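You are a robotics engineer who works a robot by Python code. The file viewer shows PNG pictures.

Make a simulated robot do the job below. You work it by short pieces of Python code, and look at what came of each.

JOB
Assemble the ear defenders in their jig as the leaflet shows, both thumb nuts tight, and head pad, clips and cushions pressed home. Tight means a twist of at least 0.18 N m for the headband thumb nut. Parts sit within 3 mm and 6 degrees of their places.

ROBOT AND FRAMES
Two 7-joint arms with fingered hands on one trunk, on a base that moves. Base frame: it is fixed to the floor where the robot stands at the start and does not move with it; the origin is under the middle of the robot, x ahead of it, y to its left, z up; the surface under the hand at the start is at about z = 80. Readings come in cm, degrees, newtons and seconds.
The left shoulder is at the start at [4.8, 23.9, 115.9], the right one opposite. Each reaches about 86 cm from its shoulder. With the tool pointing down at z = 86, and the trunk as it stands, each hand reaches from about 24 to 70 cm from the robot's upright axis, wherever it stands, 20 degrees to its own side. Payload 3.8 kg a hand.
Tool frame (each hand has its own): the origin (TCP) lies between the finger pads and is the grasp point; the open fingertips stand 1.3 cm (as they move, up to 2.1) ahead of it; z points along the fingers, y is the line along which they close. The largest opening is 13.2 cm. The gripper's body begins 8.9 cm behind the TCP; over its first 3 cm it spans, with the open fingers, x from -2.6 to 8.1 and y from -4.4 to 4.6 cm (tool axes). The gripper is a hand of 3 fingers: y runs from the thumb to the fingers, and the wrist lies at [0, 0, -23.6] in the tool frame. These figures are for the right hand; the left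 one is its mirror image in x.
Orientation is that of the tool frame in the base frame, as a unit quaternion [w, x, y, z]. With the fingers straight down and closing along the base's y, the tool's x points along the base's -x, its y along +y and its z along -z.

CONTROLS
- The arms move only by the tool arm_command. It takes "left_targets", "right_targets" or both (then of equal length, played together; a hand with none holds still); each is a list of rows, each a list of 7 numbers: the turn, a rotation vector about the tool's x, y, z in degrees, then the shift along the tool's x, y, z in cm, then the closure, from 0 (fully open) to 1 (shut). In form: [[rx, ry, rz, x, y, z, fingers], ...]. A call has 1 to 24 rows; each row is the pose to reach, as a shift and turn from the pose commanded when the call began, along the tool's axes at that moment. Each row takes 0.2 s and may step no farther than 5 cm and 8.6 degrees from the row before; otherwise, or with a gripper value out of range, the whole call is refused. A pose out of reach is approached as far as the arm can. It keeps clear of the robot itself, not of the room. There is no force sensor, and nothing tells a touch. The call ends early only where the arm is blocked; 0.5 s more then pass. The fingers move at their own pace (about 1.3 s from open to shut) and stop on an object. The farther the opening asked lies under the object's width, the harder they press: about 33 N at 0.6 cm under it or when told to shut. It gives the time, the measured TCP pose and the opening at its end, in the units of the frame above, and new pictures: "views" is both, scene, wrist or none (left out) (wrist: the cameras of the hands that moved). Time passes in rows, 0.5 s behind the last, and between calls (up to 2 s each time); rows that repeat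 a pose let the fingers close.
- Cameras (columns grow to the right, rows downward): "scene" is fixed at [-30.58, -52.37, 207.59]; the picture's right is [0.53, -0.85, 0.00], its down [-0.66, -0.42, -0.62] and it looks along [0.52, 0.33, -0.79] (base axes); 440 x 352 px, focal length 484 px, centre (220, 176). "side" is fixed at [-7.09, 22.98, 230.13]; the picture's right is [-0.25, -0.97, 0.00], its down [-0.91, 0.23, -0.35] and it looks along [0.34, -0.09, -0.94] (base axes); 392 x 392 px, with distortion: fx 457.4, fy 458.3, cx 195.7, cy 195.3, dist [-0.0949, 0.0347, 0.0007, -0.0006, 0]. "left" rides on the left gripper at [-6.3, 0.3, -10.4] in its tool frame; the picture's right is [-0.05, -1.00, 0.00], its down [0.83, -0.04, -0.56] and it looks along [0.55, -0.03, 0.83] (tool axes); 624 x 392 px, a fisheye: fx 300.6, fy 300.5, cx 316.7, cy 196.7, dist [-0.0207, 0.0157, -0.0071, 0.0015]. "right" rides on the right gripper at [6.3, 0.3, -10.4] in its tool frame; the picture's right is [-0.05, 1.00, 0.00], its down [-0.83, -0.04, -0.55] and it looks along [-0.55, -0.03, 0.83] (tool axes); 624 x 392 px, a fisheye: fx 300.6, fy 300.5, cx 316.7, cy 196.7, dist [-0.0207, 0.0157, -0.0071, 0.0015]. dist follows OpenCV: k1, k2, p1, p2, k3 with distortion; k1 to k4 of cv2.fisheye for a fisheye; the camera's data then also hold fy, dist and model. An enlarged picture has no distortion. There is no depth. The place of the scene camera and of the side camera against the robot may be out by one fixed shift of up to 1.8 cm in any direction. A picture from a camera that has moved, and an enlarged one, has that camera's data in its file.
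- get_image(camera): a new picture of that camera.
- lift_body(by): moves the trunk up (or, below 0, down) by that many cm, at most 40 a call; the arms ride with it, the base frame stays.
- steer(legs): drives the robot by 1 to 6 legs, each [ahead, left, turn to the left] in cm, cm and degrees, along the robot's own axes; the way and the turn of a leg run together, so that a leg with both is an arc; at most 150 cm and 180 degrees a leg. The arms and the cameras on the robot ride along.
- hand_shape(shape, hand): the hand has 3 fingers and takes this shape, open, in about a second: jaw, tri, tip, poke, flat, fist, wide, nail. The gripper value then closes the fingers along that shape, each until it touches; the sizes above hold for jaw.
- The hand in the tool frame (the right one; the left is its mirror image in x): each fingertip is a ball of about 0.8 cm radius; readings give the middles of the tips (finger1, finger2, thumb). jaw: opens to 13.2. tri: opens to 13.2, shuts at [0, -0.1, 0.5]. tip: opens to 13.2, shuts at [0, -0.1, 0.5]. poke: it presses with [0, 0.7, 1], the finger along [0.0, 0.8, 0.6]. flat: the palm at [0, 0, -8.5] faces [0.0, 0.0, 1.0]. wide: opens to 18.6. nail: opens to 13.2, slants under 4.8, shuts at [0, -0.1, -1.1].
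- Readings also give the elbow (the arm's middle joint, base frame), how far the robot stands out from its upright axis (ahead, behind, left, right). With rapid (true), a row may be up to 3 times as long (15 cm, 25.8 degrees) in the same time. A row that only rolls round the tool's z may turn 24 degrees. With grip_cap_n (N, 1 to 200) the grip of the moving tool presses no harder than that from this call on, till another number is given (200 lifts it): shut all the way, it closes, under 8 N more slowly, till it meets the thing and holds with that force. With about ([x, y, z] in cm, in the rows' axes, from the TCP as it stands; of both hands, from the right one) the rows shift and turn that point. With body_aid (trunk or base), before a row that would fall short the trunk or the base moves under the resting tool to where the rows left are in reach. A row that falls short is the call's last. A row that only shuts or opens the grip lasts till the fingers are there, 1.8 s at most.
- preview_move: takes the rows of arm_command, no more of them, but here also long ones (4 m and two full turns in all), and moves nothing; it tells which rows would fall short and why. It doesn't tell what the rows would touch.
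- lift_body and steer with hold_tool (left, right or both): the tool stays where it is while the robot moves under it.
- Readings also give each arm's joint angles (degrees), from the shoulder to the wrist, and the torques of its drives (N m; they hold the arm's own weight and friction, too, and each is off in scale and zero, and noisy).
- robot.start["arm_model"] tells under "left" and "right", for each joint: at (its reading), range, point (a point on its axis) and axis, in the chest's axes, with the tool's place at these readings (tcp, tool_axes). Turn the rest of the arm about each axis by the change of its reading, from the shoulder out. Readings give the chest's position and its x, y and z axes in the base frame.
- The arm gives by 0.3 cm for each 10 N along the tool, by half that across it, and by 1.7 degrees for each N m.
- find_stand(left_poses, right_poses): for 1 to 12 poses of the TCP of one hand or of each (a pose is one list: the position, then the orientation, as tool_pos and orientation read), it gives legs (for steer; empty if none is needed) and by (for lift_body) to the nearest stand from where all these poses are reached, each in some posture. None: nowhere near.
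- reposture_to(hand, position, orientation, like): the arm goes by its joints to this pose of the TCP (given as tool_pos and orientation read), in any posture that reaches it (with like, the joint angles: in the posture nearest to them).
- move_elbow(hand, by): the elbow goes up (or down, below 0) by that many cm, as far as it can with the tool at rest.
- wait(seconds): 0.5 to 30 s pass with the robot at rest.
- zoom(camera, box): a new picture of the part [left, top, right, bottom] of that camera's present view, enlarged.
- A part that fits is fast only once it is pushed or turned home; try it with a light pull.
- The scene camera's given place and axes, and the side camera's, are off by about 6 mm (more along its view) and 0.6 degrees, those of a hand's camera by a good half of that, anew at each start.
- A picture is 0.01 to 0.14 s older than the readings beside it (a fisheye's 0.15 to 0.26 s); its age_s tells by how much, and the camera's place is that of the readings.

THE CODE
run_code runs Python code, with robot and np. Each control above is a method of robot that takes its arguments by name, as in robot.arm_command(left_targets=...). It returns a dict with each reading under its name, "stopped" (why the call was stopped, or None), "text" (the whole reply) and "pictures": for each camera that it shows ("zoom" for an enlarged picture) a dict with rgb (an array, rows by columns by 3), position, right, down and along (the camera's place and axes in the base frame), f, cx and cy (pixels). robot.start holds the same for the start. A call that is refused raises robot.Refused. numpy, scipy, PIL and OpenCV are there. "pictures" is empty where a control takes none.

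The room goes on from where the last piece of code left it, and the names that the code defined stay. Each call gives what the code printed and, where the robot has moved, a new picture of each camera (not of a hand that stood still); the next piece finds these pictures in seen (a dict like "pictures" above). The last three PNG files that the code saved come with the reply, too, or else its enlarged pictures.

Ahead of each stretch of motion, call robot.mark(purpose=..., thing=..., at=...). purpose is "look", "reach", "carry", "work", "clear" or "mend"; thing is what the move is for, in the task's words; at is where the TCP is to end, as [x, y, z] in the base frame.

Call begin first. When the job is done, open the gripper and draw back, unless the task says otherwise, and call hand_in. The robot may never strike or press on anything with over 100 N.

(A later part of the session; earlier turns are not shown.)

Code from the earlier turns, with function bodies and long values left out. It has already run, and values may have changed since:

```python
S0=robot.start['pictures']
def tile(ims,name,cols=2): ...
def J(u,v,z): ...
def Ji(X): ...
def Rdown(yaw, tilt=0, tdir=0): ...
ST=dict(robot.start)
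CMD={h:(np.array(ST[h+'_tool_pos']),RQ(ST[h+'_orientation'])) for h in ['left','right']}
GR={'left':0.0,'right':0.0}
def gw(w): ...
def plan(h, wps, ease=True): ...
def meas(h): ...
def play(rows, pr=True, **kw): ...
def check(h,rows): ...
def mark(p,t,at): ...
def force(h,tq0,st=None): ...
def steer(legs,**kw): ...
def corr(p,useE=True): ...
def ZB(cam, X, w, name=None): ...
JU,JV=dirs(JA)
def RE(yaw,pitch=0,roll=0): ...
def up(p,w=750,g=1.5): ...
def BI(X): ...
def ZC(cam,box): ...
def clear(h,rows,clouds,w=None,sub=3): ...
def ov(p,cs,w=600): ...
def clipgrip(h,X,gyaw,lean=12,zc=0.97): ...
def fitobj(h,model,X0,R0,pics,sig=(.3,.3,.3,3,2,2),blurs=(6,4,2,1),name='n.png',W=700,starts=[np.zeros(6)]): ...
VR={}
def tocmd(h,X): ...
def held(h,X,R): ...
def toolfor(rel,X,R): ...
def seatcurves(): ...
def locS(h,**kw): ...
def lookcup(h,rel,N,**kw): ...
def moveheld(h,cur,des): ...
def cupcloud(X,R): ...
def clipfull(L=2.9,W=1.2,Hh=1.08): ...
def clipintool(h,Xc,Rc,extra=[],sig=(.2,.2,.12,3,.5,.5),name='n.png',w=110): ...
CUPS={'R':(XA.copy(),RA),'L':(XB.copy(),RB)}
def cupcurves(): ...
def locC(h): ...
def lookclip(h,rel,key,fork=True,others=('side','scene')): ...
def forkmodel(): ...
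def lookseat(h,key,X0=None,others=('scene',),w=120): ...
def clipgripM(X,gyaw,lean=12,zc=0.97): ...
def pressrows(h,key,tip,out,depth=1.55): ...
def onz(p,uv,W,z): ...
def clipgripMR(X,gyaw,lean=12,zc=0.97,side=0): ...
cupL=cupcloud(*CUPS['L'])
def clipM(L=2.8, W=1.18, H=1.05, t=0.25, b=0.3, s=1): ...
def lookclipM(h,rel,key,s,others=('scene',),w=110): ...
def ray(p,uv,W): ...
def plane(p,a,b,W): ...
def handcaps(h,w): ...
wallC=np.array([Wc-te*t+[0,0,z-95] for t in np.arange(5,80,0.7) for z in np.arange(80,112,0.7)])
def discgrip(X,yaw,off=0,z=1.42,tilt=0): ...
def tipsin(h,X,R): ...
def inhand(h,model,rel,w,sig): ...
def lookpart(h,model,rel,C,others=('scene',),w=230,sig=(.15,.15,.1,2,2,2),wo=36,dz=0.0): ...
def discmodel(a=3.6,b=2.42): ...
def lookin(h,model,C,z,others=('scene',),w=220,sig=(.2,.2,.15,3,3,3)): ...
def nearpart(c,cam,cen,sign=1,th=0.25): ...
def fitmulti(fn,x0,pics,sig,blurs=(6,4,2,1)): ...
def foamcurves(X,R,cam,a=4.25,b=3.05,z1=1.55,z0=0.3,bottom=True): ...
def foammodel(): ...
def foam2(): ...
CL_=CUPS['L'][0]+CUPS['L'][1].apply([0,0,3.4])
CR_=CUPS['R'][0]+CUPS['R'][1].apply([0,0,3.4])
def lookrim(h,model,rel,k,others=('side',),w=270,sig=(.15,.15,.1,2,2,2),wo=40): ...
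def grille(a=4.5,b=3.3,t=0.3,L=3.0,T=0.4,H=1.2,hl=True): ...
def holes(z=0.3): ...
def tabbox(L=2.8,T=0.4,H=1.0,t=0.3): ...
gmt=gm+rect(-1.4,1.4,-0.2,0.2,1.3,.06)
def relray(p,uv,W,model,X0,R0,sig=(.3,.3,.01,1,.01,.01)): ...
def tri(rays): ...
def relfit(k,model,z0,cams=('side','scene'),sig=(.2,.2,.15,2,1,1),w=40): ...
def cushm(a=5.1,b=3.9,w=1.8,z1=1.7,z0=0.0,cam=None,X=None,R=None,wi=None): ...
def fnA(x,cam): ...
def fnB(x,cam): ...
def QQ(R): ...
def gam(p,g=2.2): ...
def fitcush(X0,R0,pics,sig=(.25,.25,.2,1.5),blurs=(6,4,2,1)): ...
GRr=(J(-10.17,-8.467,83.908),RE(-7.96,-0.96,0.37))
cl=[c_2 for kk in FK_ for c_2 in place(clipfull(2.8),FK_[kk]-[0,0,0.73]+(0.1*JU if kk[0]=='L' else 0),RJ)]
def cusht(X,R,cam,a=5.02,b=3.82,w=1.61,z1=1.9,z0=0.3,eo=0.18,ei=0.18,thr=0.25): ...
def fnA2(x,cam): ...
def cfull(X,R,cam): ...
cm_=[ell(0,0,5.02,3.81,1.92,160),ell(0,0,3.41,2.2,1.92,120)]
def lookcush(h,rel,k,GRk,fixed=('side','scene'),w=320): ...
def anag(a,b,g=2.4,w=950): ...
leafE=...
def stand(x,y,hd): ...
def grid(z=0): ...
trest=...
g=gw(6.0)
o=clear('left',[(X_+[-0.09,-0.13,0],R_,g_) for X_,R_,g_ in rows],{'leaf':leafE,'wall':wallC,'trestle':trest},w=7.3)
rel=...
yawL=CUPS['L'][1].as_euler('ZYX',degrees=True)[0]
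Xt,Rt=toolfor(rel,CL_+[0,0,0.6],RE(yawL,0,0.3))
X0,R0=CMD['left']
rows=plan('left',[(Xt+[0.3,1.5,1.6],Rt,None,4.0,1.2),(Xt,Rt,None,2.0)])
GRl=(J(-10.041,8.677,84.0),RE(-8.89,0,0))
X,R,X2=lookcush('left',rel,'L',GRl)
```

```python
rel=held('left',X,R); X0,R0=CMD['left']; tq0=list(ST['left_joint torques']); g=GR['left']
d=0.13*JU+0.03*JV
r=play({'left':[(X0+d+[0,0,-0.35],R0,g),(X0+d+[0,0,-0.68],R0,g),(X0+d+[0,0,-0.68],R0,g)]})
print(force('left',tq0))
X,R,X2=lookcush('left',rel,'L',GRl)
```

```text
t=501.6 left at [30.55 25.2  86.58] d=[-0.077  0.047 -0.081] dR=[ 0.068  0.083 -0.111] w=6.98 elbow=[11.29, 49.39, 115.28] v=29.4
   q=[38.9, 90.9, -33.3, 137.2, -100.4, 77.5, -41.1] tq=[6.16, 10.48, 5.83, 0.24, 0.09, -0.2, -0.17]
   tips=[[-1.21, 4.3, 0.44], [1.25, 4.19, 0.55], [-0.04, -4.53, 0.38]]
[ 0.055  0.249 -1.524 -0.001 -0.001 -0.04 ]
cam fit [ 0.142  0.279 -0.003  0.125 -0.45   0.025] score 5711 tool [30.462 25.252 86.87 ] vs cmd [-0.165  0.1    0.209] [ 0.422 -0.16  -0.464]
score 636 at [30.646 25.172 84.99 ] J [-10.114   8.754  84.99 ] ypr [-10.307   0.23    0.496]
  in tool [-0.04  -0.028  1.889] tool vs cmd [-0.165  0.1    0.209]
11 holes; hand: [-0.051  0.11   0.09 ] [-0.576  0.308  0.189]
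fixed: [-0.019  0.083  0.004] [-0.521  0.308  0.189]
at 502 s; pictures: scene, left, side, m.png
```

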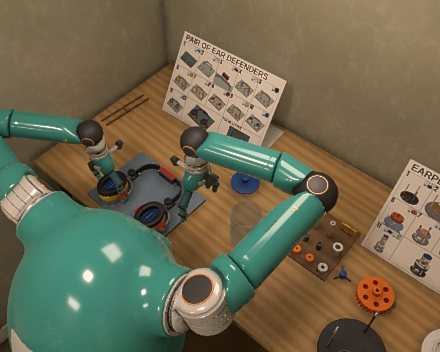

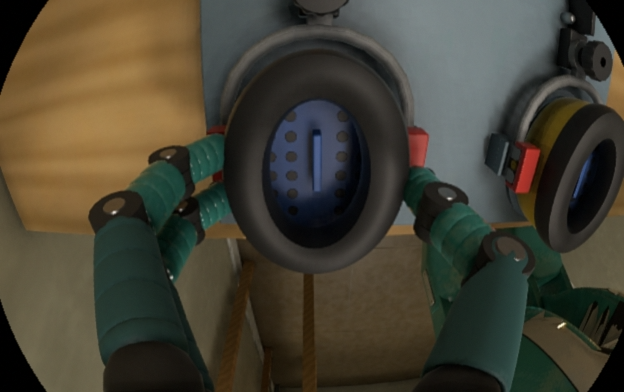

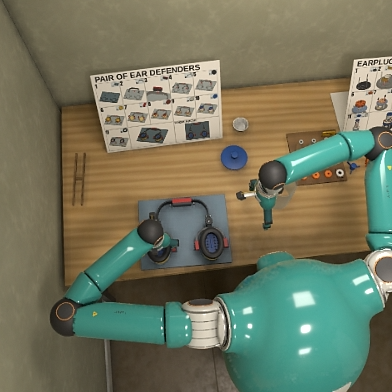

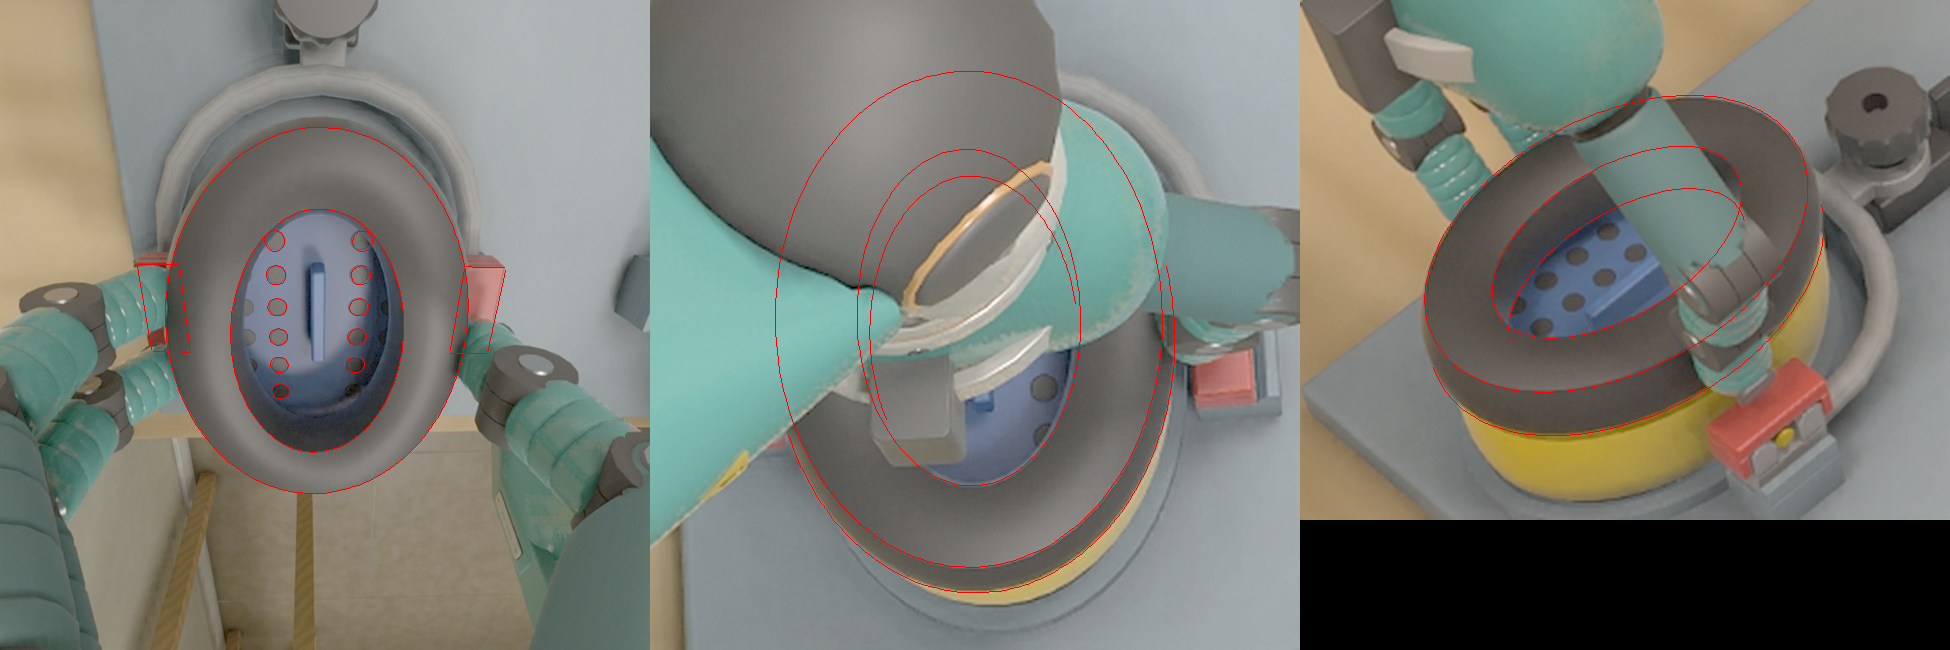

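```python
X0,R0=CMD['left']; tq0=list(ST['left_joint torques']); g=GR['left']; Xm0=meas('left')[0]
d=0.02*JU-0.11*JV
r=play({'left':[(X0+d+[0,0,-0.15],R0,g),(X0+d+[0,0,-0.6],R0,g),(X0+d+[0,0,-0.6],R0,g)]})
print(force('left',tq0),meas('left')[0]-Xm0)
X,R,X2=lookcush('left',rel,'L',GRl)
```

```text
t=502.3 left at [30.67 25.09 86.25] d=[0.042 0.049 0.189] dR=[ 0.169 -0.047 -0.116] w=7.0 elbow=[11.33, 49.51, 114.73] v=29.5
   q=[38.8, 90.2, -33.8, 137.1, -101.4, 77.6, -40.8] tq=[4.95, 8.9, 3.9, 0.56, 0.05, 0.1, -0.09]
   tips=[[-1.21, 4.3, 0.44], [1.25, 4.19, 0.55], [-0.04, -4.53, 0.38]]
[ 0.274  0.573  6.359 -0.287  0.069 -0.087] [ 0.12 -0.11 -0.33]
cam fit [-0.066  0.237  0.062 -0.033 -0.365  0.061] score 5519 tool [30.454 25.216 86.543] vs cmd [-0.174  0.175  0.482] [ 0.316 -0.103 -0.354]
score 628 at [30.64  25.145 84.665] J [-10.116   8.726  84.665] ypr [-9.435  0.269  1.304]
  in tool [-0.042 -0.016  1.887] tool vs cmd [-0.174  0.175  0.482]
10 holes; hand: [-0.052  0.082 -0.235] [0.295 0.351 0.998]
fixed: [ 0.018  0.083 -0.33 ] [-0.022  0.35   0.998]
at 502 s; pictures: scene, left, side, m.png
```

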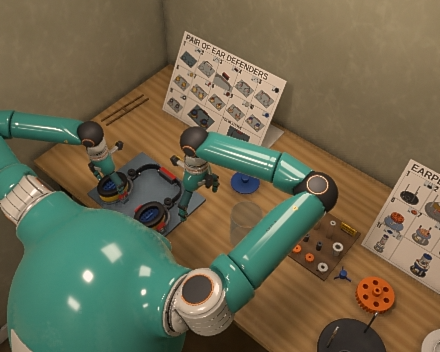

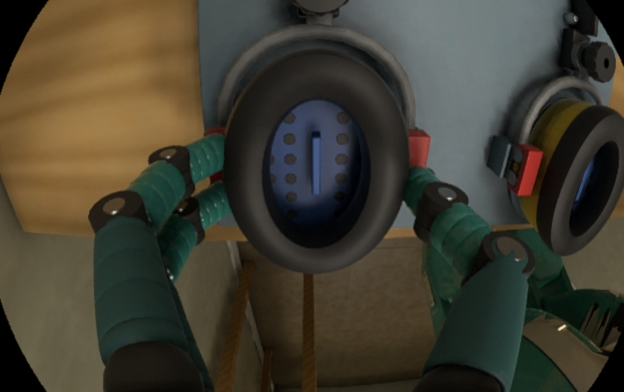

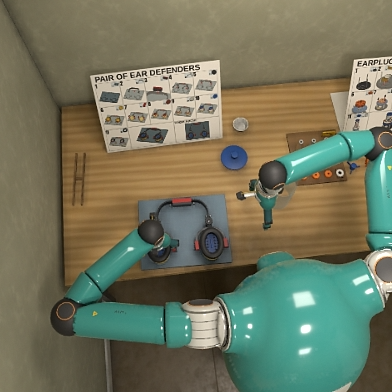

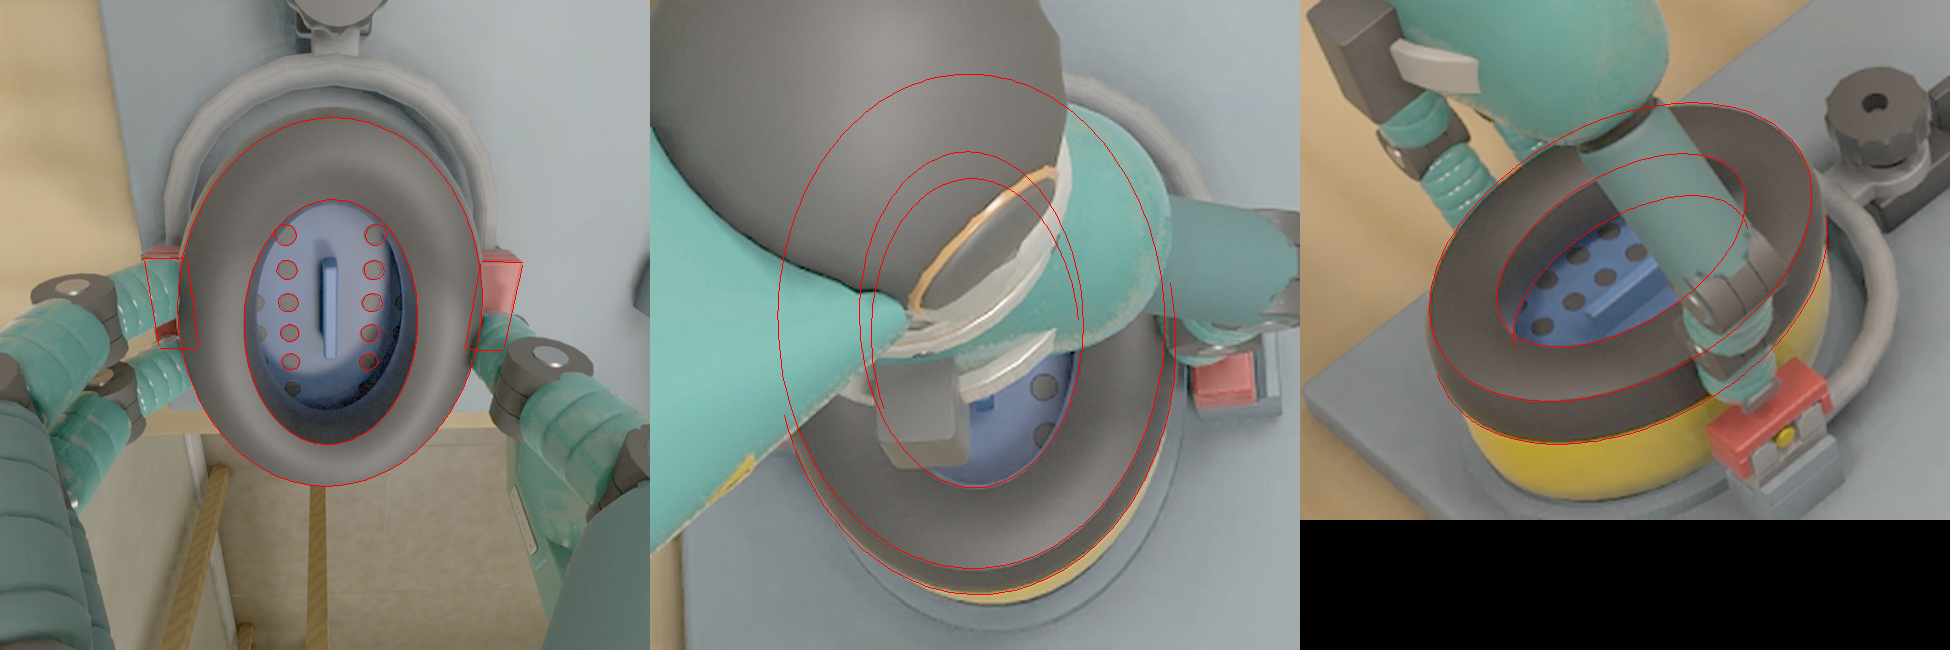

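```python
X0,R0=CMD['left']; g=GR['left']; XseatL=X0.copy()
mark('work','second cushion (press home)',meas('left')[0])
dd=np.array([0,0,-1.0])+0.04*JU
r=play({'left':[(X0+0.5*dd,R0,g),(X0+1.05*dd,R0,g),(X0+1.05*dd,R0,g)]})
print(force('left',tq0),meas('left')[0]-Xm0)
X,R,X2=lookcush('left',rel,'L',GRl); tipsin('left',X,R)
box=[190,20,440,290]; b0=ZC('left',box); s0_=ZB('scene',CL_,38)
tile([up(s0_,950,2.2),up(ZB('right',CL_,120),950,2.2)],'n.png',2)
```

```text
t=503.1 left at [30.48 25.02 86.09] d=[-0.19  -0.014  1.079] dR=[ 0.234 -0.629 -0.219] w=6.84 elbow=[11.57, 49.49, 114.45] v=29.5
   q=[38.4, 90.0, -33.9, 137.0, -102.4, 77.3, -40.8] tq=[-0.91, 6.31, -1.25, -0.59, 0.01, -0.57, -0.21]
   tips=[[-1.18, 4.22, 0.5], [1.21, 4.26, 0.36], [-0.03, -4.47, 0.3]]
[-2.971  2.407 30.079 -0.088  0.139  0.038] [-0.07 -0.18 -0.49]
cam fit [ 0.053  0.166 -0.076  0.438 -0.67  -0.186] score 5018 tool [30.548 25.104 86.421] vs cmd [-0.121  0.07   1.41 ] [ 0.812 -1.131 -0.345]
score 637 at [30.739 25.055 84.706] J [-10.003   8.655  84.706] ypr [-10.056  -0.518   1.134]
  in tool [-0.028 -0.015  1.725] tool vs cmd [-0.121  0.07   1.41 ]
9 holes; hand: [ 0.06   0.01  -0.194] [-0.321 -0.439  0.828]
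fixed: [ 0.093  0.039 -0.336] [-0.185 -0.439  0.828]
  tips [array([1.13, 4.23, 1.25]), array([-1.26,  4.32,  1.17]), array([-0.22, -4.43,  1.5 ])]
at 503 s; pictures: scene, side, m.png, n.png
```

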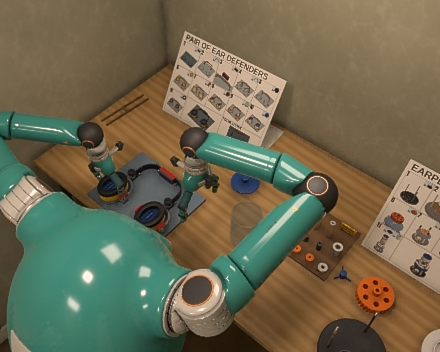

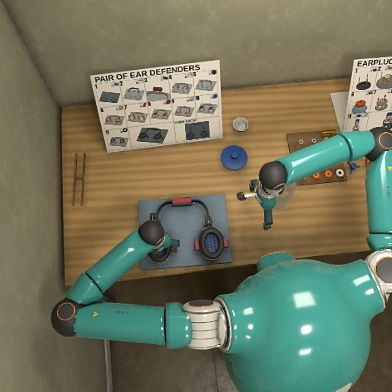

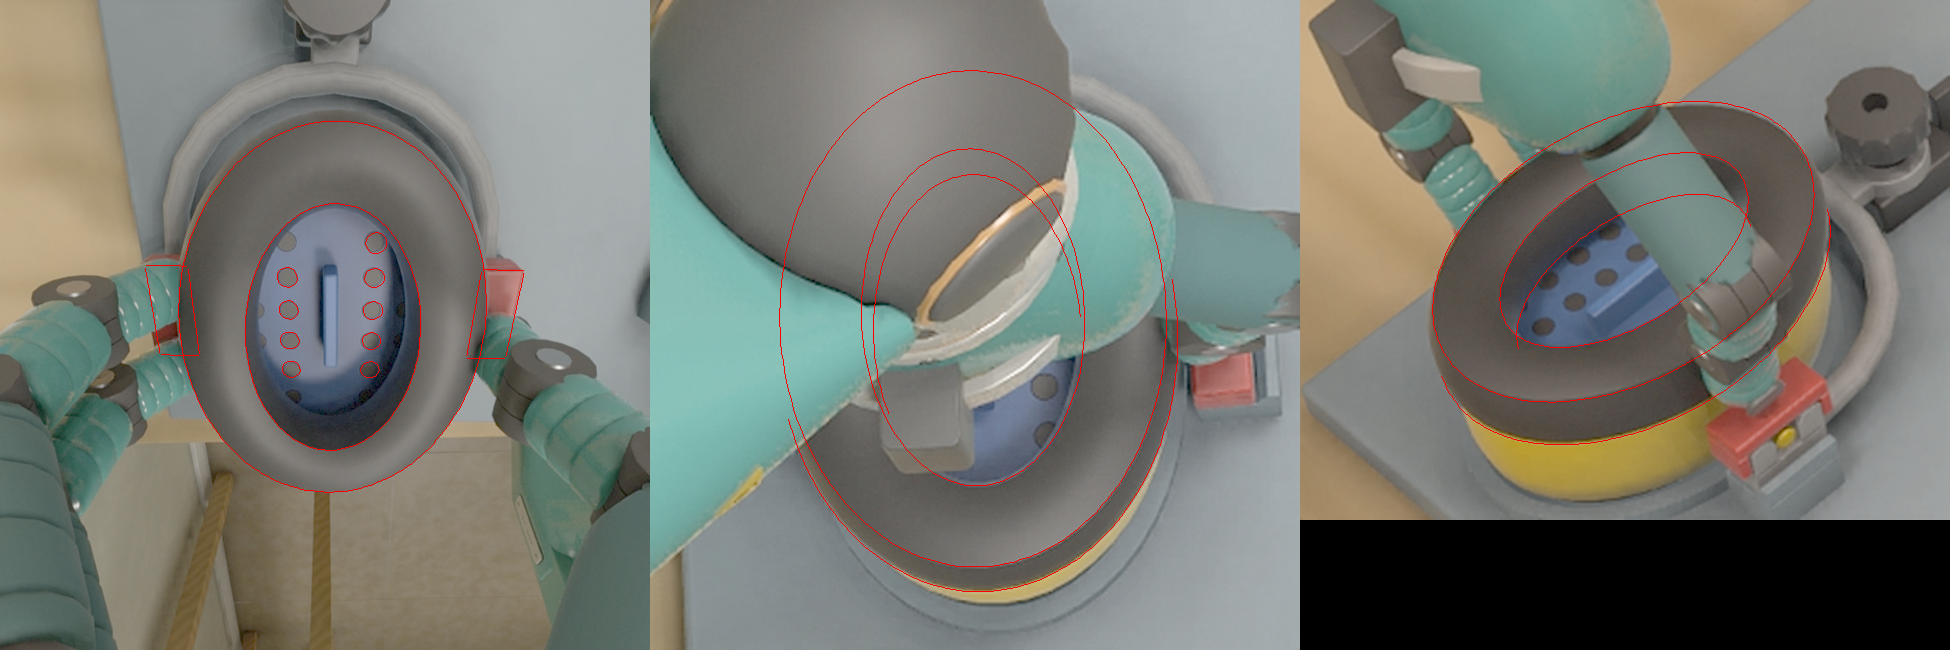

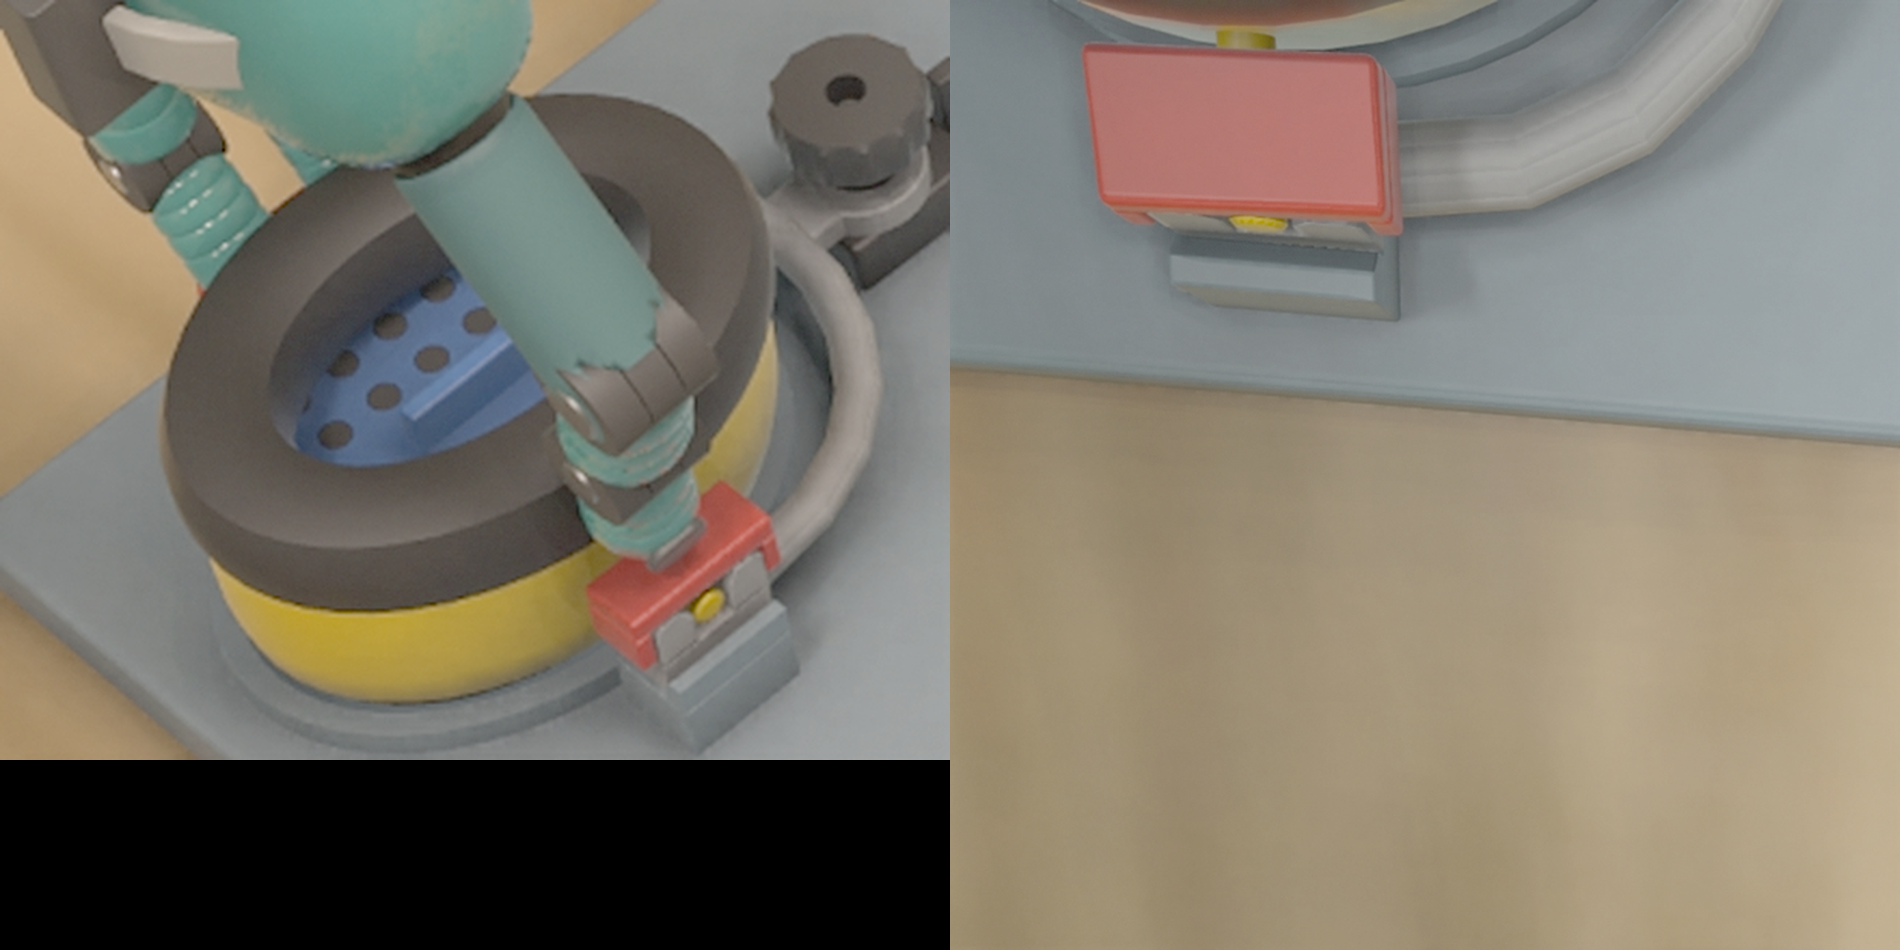

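```python
X0,R0=CMD['left']; g=GR['left']
Xp=np.array([XseatL[0],XseatL[1],86.65])
r=play({'left':[(XseatL+[0,0,-0.1],R0,g),(Xp,R0,g),(Xp,R0,g)]}); print(force('left',tq0))
b1=ZC('left',box); s1_=ZB('scene',CL_,38)
tile([anag(b0,b1),anag(s0_,s1_)],'m.png',2); tile([up(s0_,950,2.2),up(s1_,950,2.2)],'n.png',2)
```

```text
t=503.9 left at [30.55 25.05 86.59] d=[-0.078  0.009 -0.06 ] dR=[0.177 0.073 0.008] w=6.84 elbow=[11.45, 49.89, 115.07] v=29.9
   q=[39.0, 90.7, -33.2, 137.2, -100.6, 77.7, -41.0] tq=[6.3, 9.46, 5.73, 0.32, -0.09, -0.06, -0.19]
   tips=[[-1.18, 4.22, 0.5], [1.18, 4.21, 0.49], [-0.03, -4.47, 0.3]]
[-0.503  0.349  1.266 -0.211 -0.003  0.014]
at 504 s; pictures: scene, left, side, m.png, n.png
```

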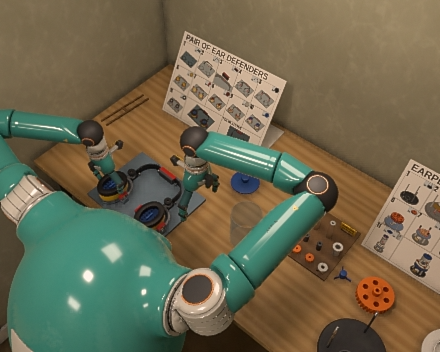

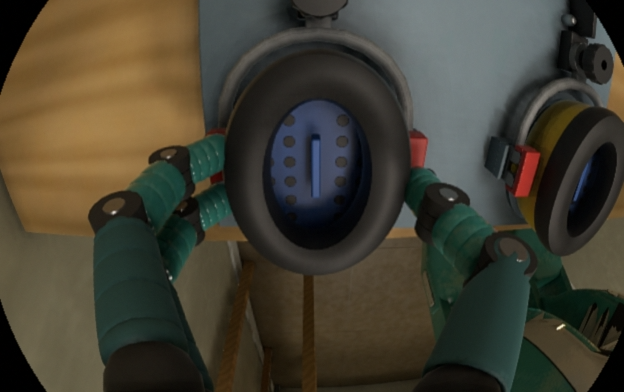

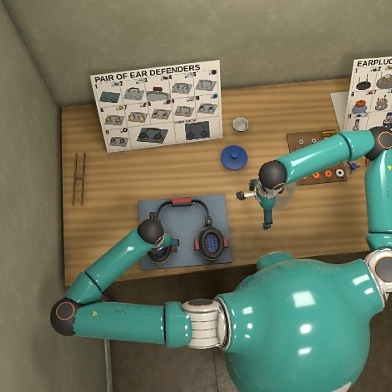

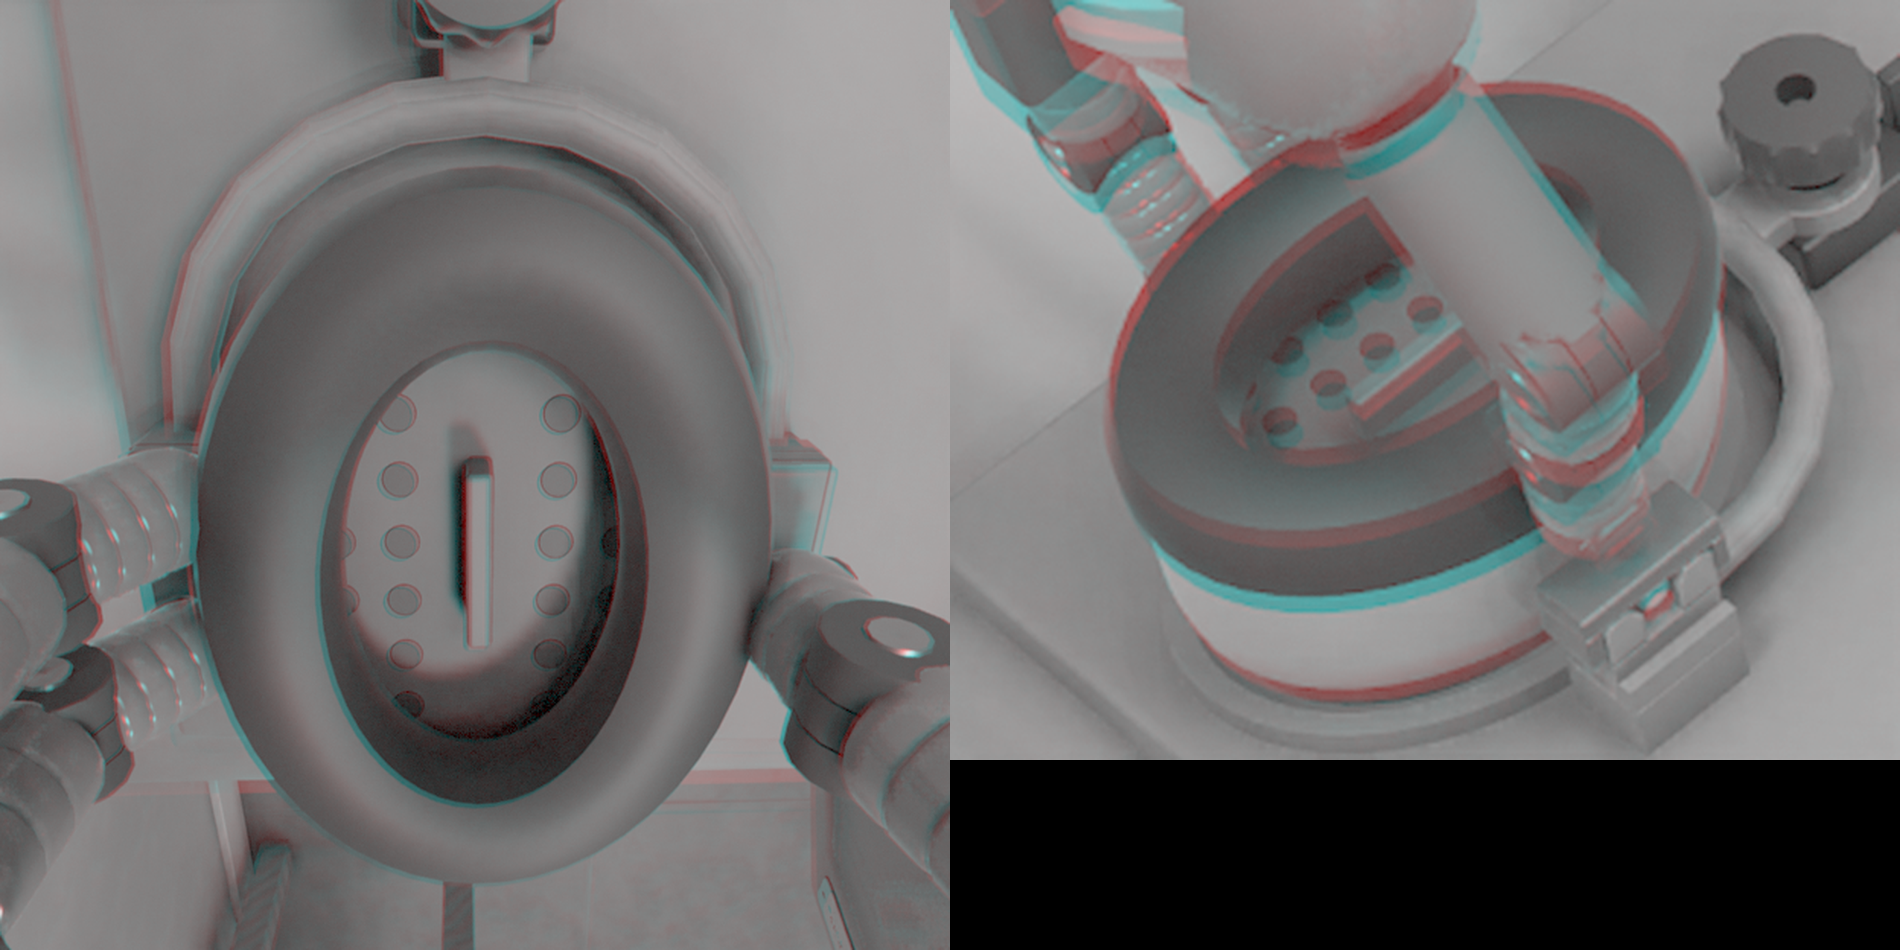

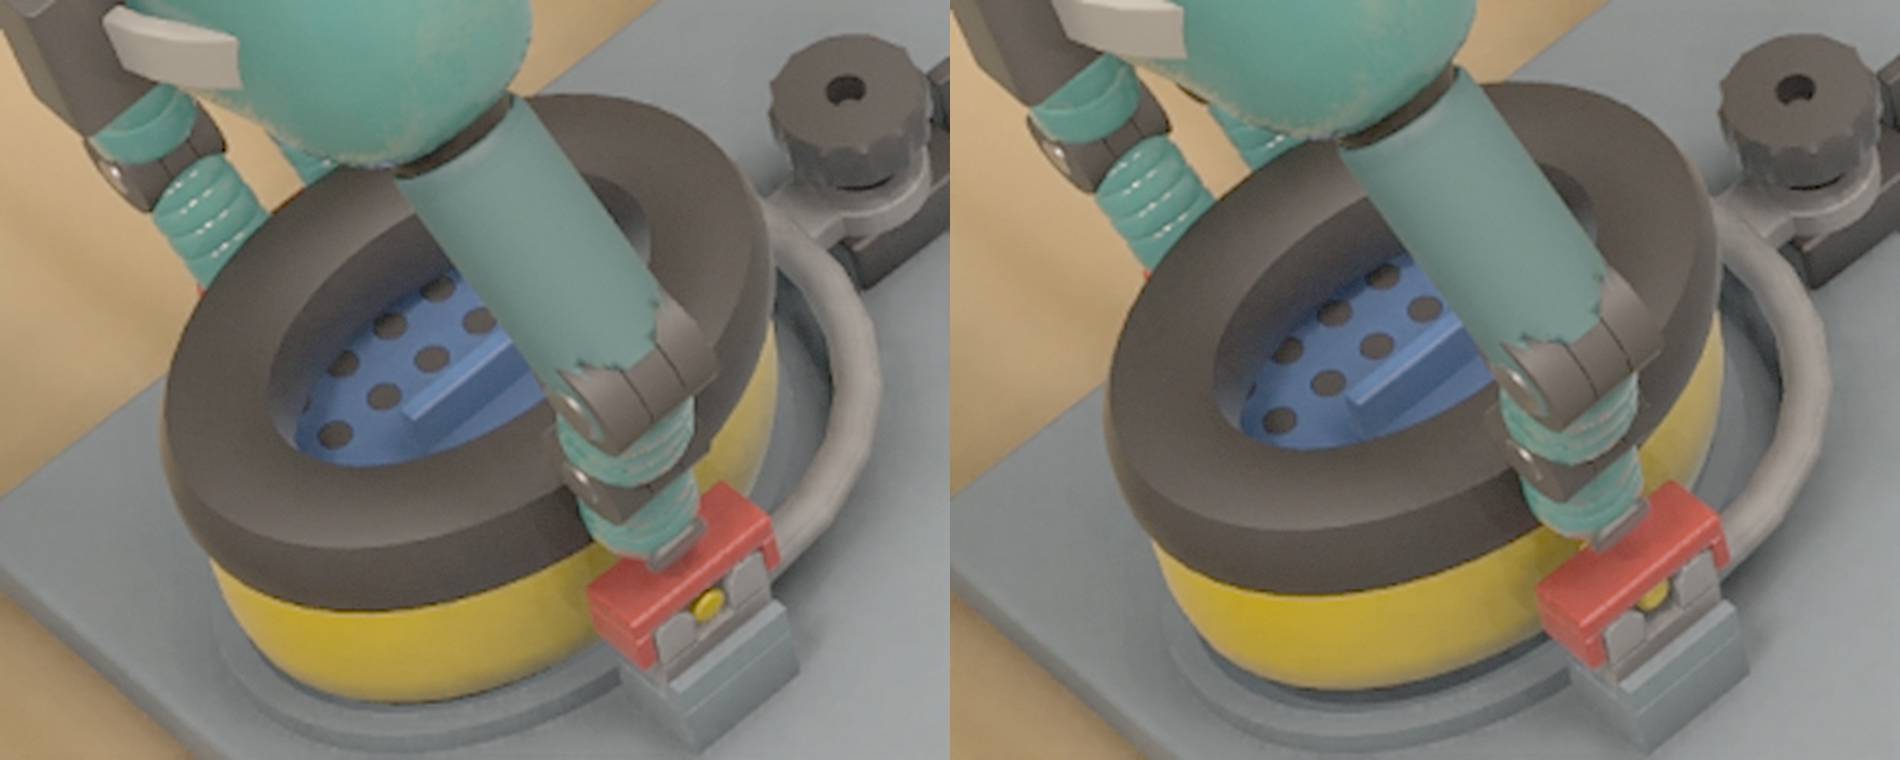

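```python
X0,R0=CMD['left']; g=GR['left']
Xs=np.array([XseatL[0]+0.02,XseatL[1],85.95])
pre=[(Xs+[0,0,0.3],R0,g),(Xs,R0,g),(Xs+[0,0,0.05],R0,gw(9.0)),(Xs+[0,0,0.25],R0,gw(9.0))]
sv=(CMD['left'],GR['left']); CMD['left']=(pre[-1][0],R0); GR['left']=gw(9.0)
Xe=np.array([37,36,99.])
rows=plan('left',[(Xs+[0,0,5.5],None,None,3.0,2.5),(Xe,Rdown(-5),0.05,4.4)])
CMD['left'],GR['left']=sv
clear('left',rows,{'wall':wallC,'cupL':cupL})
if check('left',pre+rows):
    mark('clear','second cushion, pressed home',Xe)
    r=play({'left':pre+rows})
    s_=ZB('side',J(-1.5,0,83),110); c_=ZB('scene',J(-1.5,0,83),130)
    tile([up(s_,950,1.8),up(c_,1000,1.8)],'m.png',2)
```

```text
{'wall': (np.float64(13.36), 'cap', 6, 'row', 6.0), 'cupL': (np.float64(1.35), 'cap', 0, 'row', 0.3)}
10 rows; every row is in reach
t=507.4 left at [36.85 35.85 98.93] d=[-0.15 -0.15 -0.07] dR=[-0.109  0.119 -0.273] w=12.53 elbow=[10.64, 49.1, 120.9] v=29.0
   q=[47.8, 99.7, -24.7, 111.8, -78.3, 91.8, -63.2] tq=[7.31, 10.71, 6.48, -1.11, -0.02, 0.07, -0.08]
   tips=[[-1.26, 7.15, 0.47], [1.21, 7.13, 0.53], [-0.04, -7.27, 0.47]]
at 507 s; pictures: scene, left, side, m.png
```

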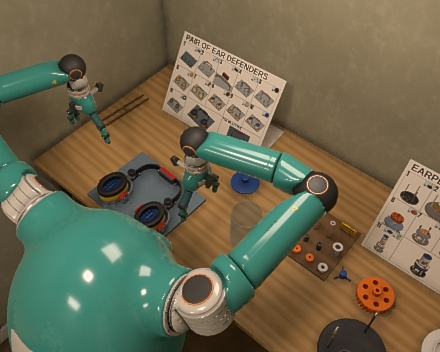

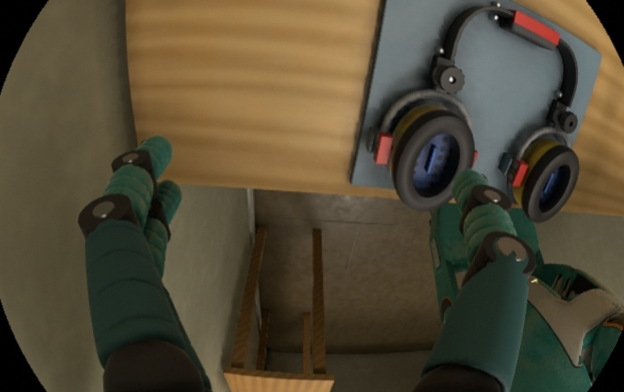

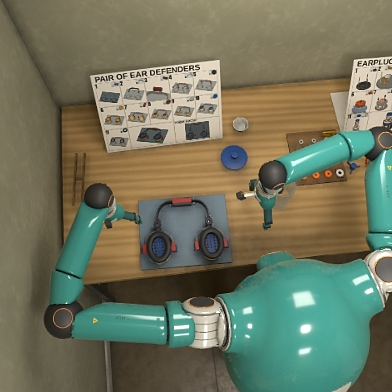

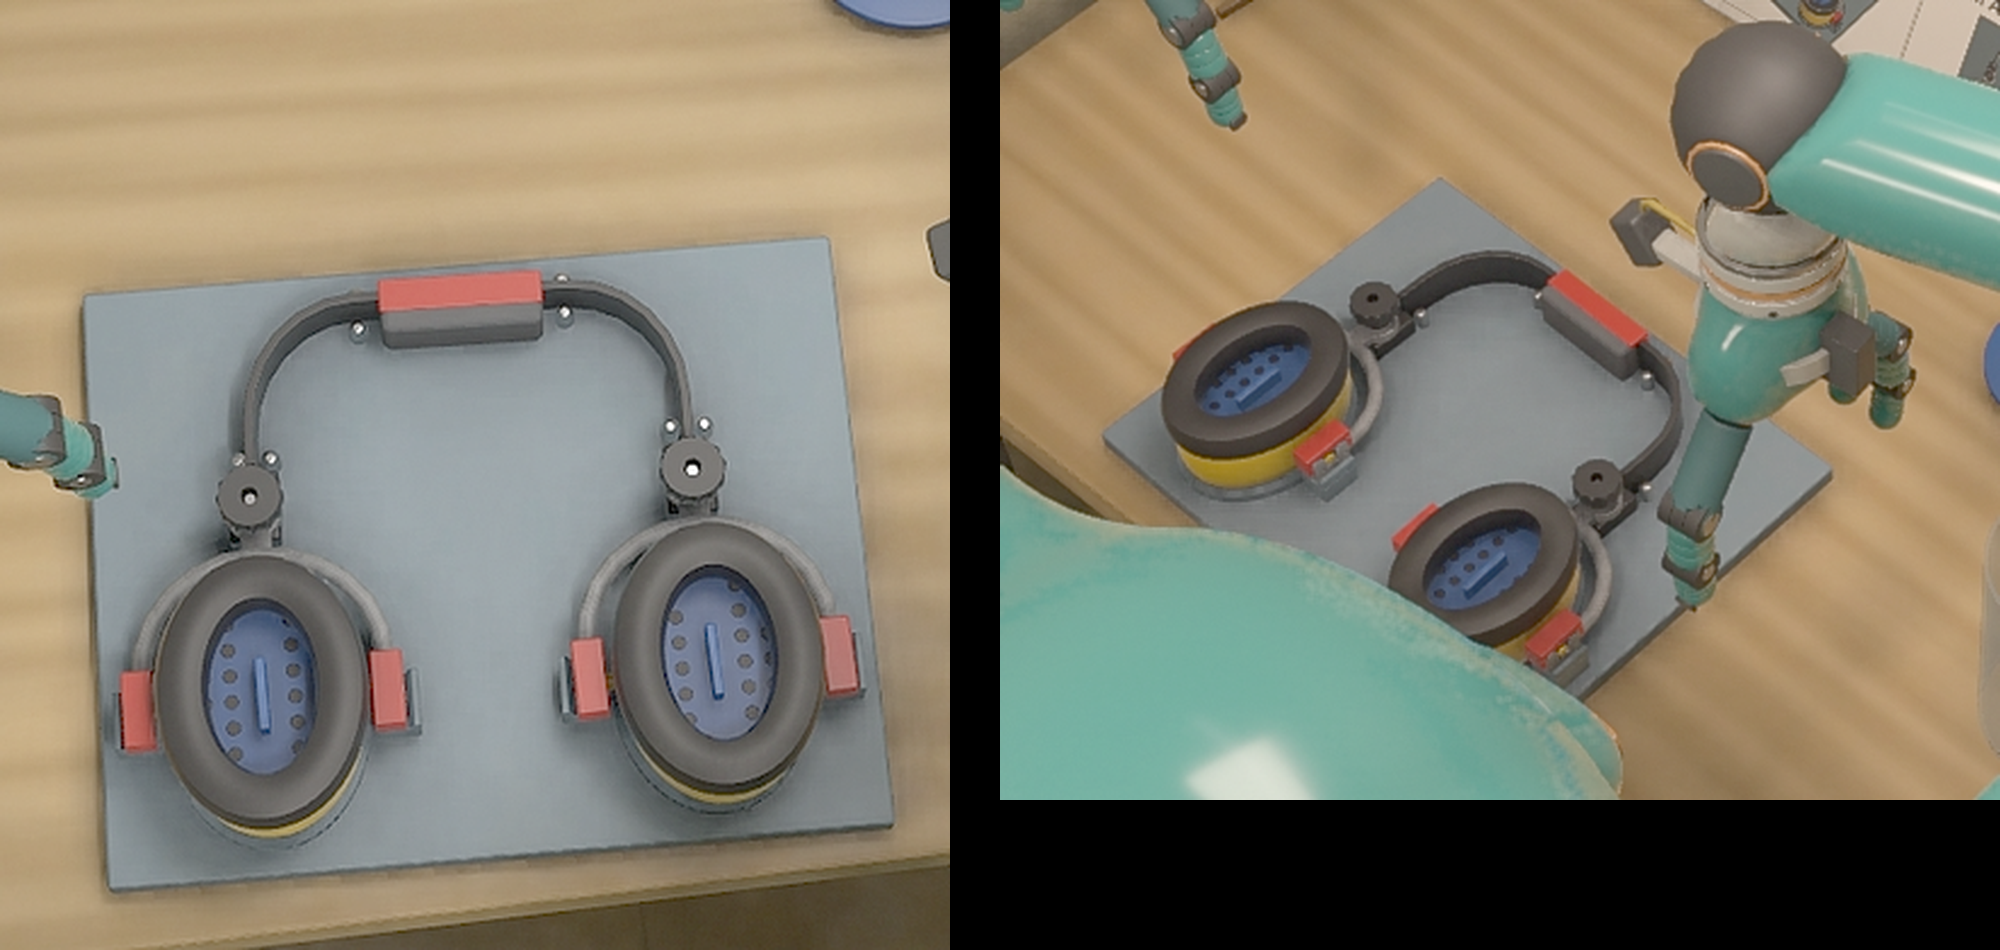

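```python
ims=[]
for k,C,GRk in (('L',CL_,GRl),('R',CR_,GRr)):
    s_=ZB('side',C+[0,0,1],44); c_=ZB('scene',C+[0,0,1],44); h_=ZB('left',C+[0,0,0],130 if k=='L' else 110)
    X2,R2=fitcush(C+[0,0,-0.3],CUPS[k][1],[gam(s_,1.6),gam(c_,1.6)],sig=(.15,.15,.12,1),blurs=(4,2,1)); print(k,'cushion vs rim',Ji(X2)-Ji(C),(CUPS[k][1].inv()*R2).as_euler('ZYX',degrees=True))
    ims+=[ov(gam(q),cfull(X2,R2,corr(q)['position'])+cl,650) for q in (s_,c_)]+[up(h_,650,2.2)]
tile(ims,'m.png',3)
sN=robot.get_image(camera='side')['pictures']['side']; cN=robot.get_image(camera='scene')['pictures']['scene']
tile([anag(S0['side'],sN,1.4,880),anag(S0['scene'],cN,1.4,1000)],'n.png',2)
```

```text
L cushion vs rim [-0.016 -0.033 -0.319] [-0.513 -0.003 -0.001]
R cushion vs rim [ 0.021  0.037 -0.24 ] [-0.67  -0.004 -0.011]
at 507 s; pictures: m.png, n.png
```

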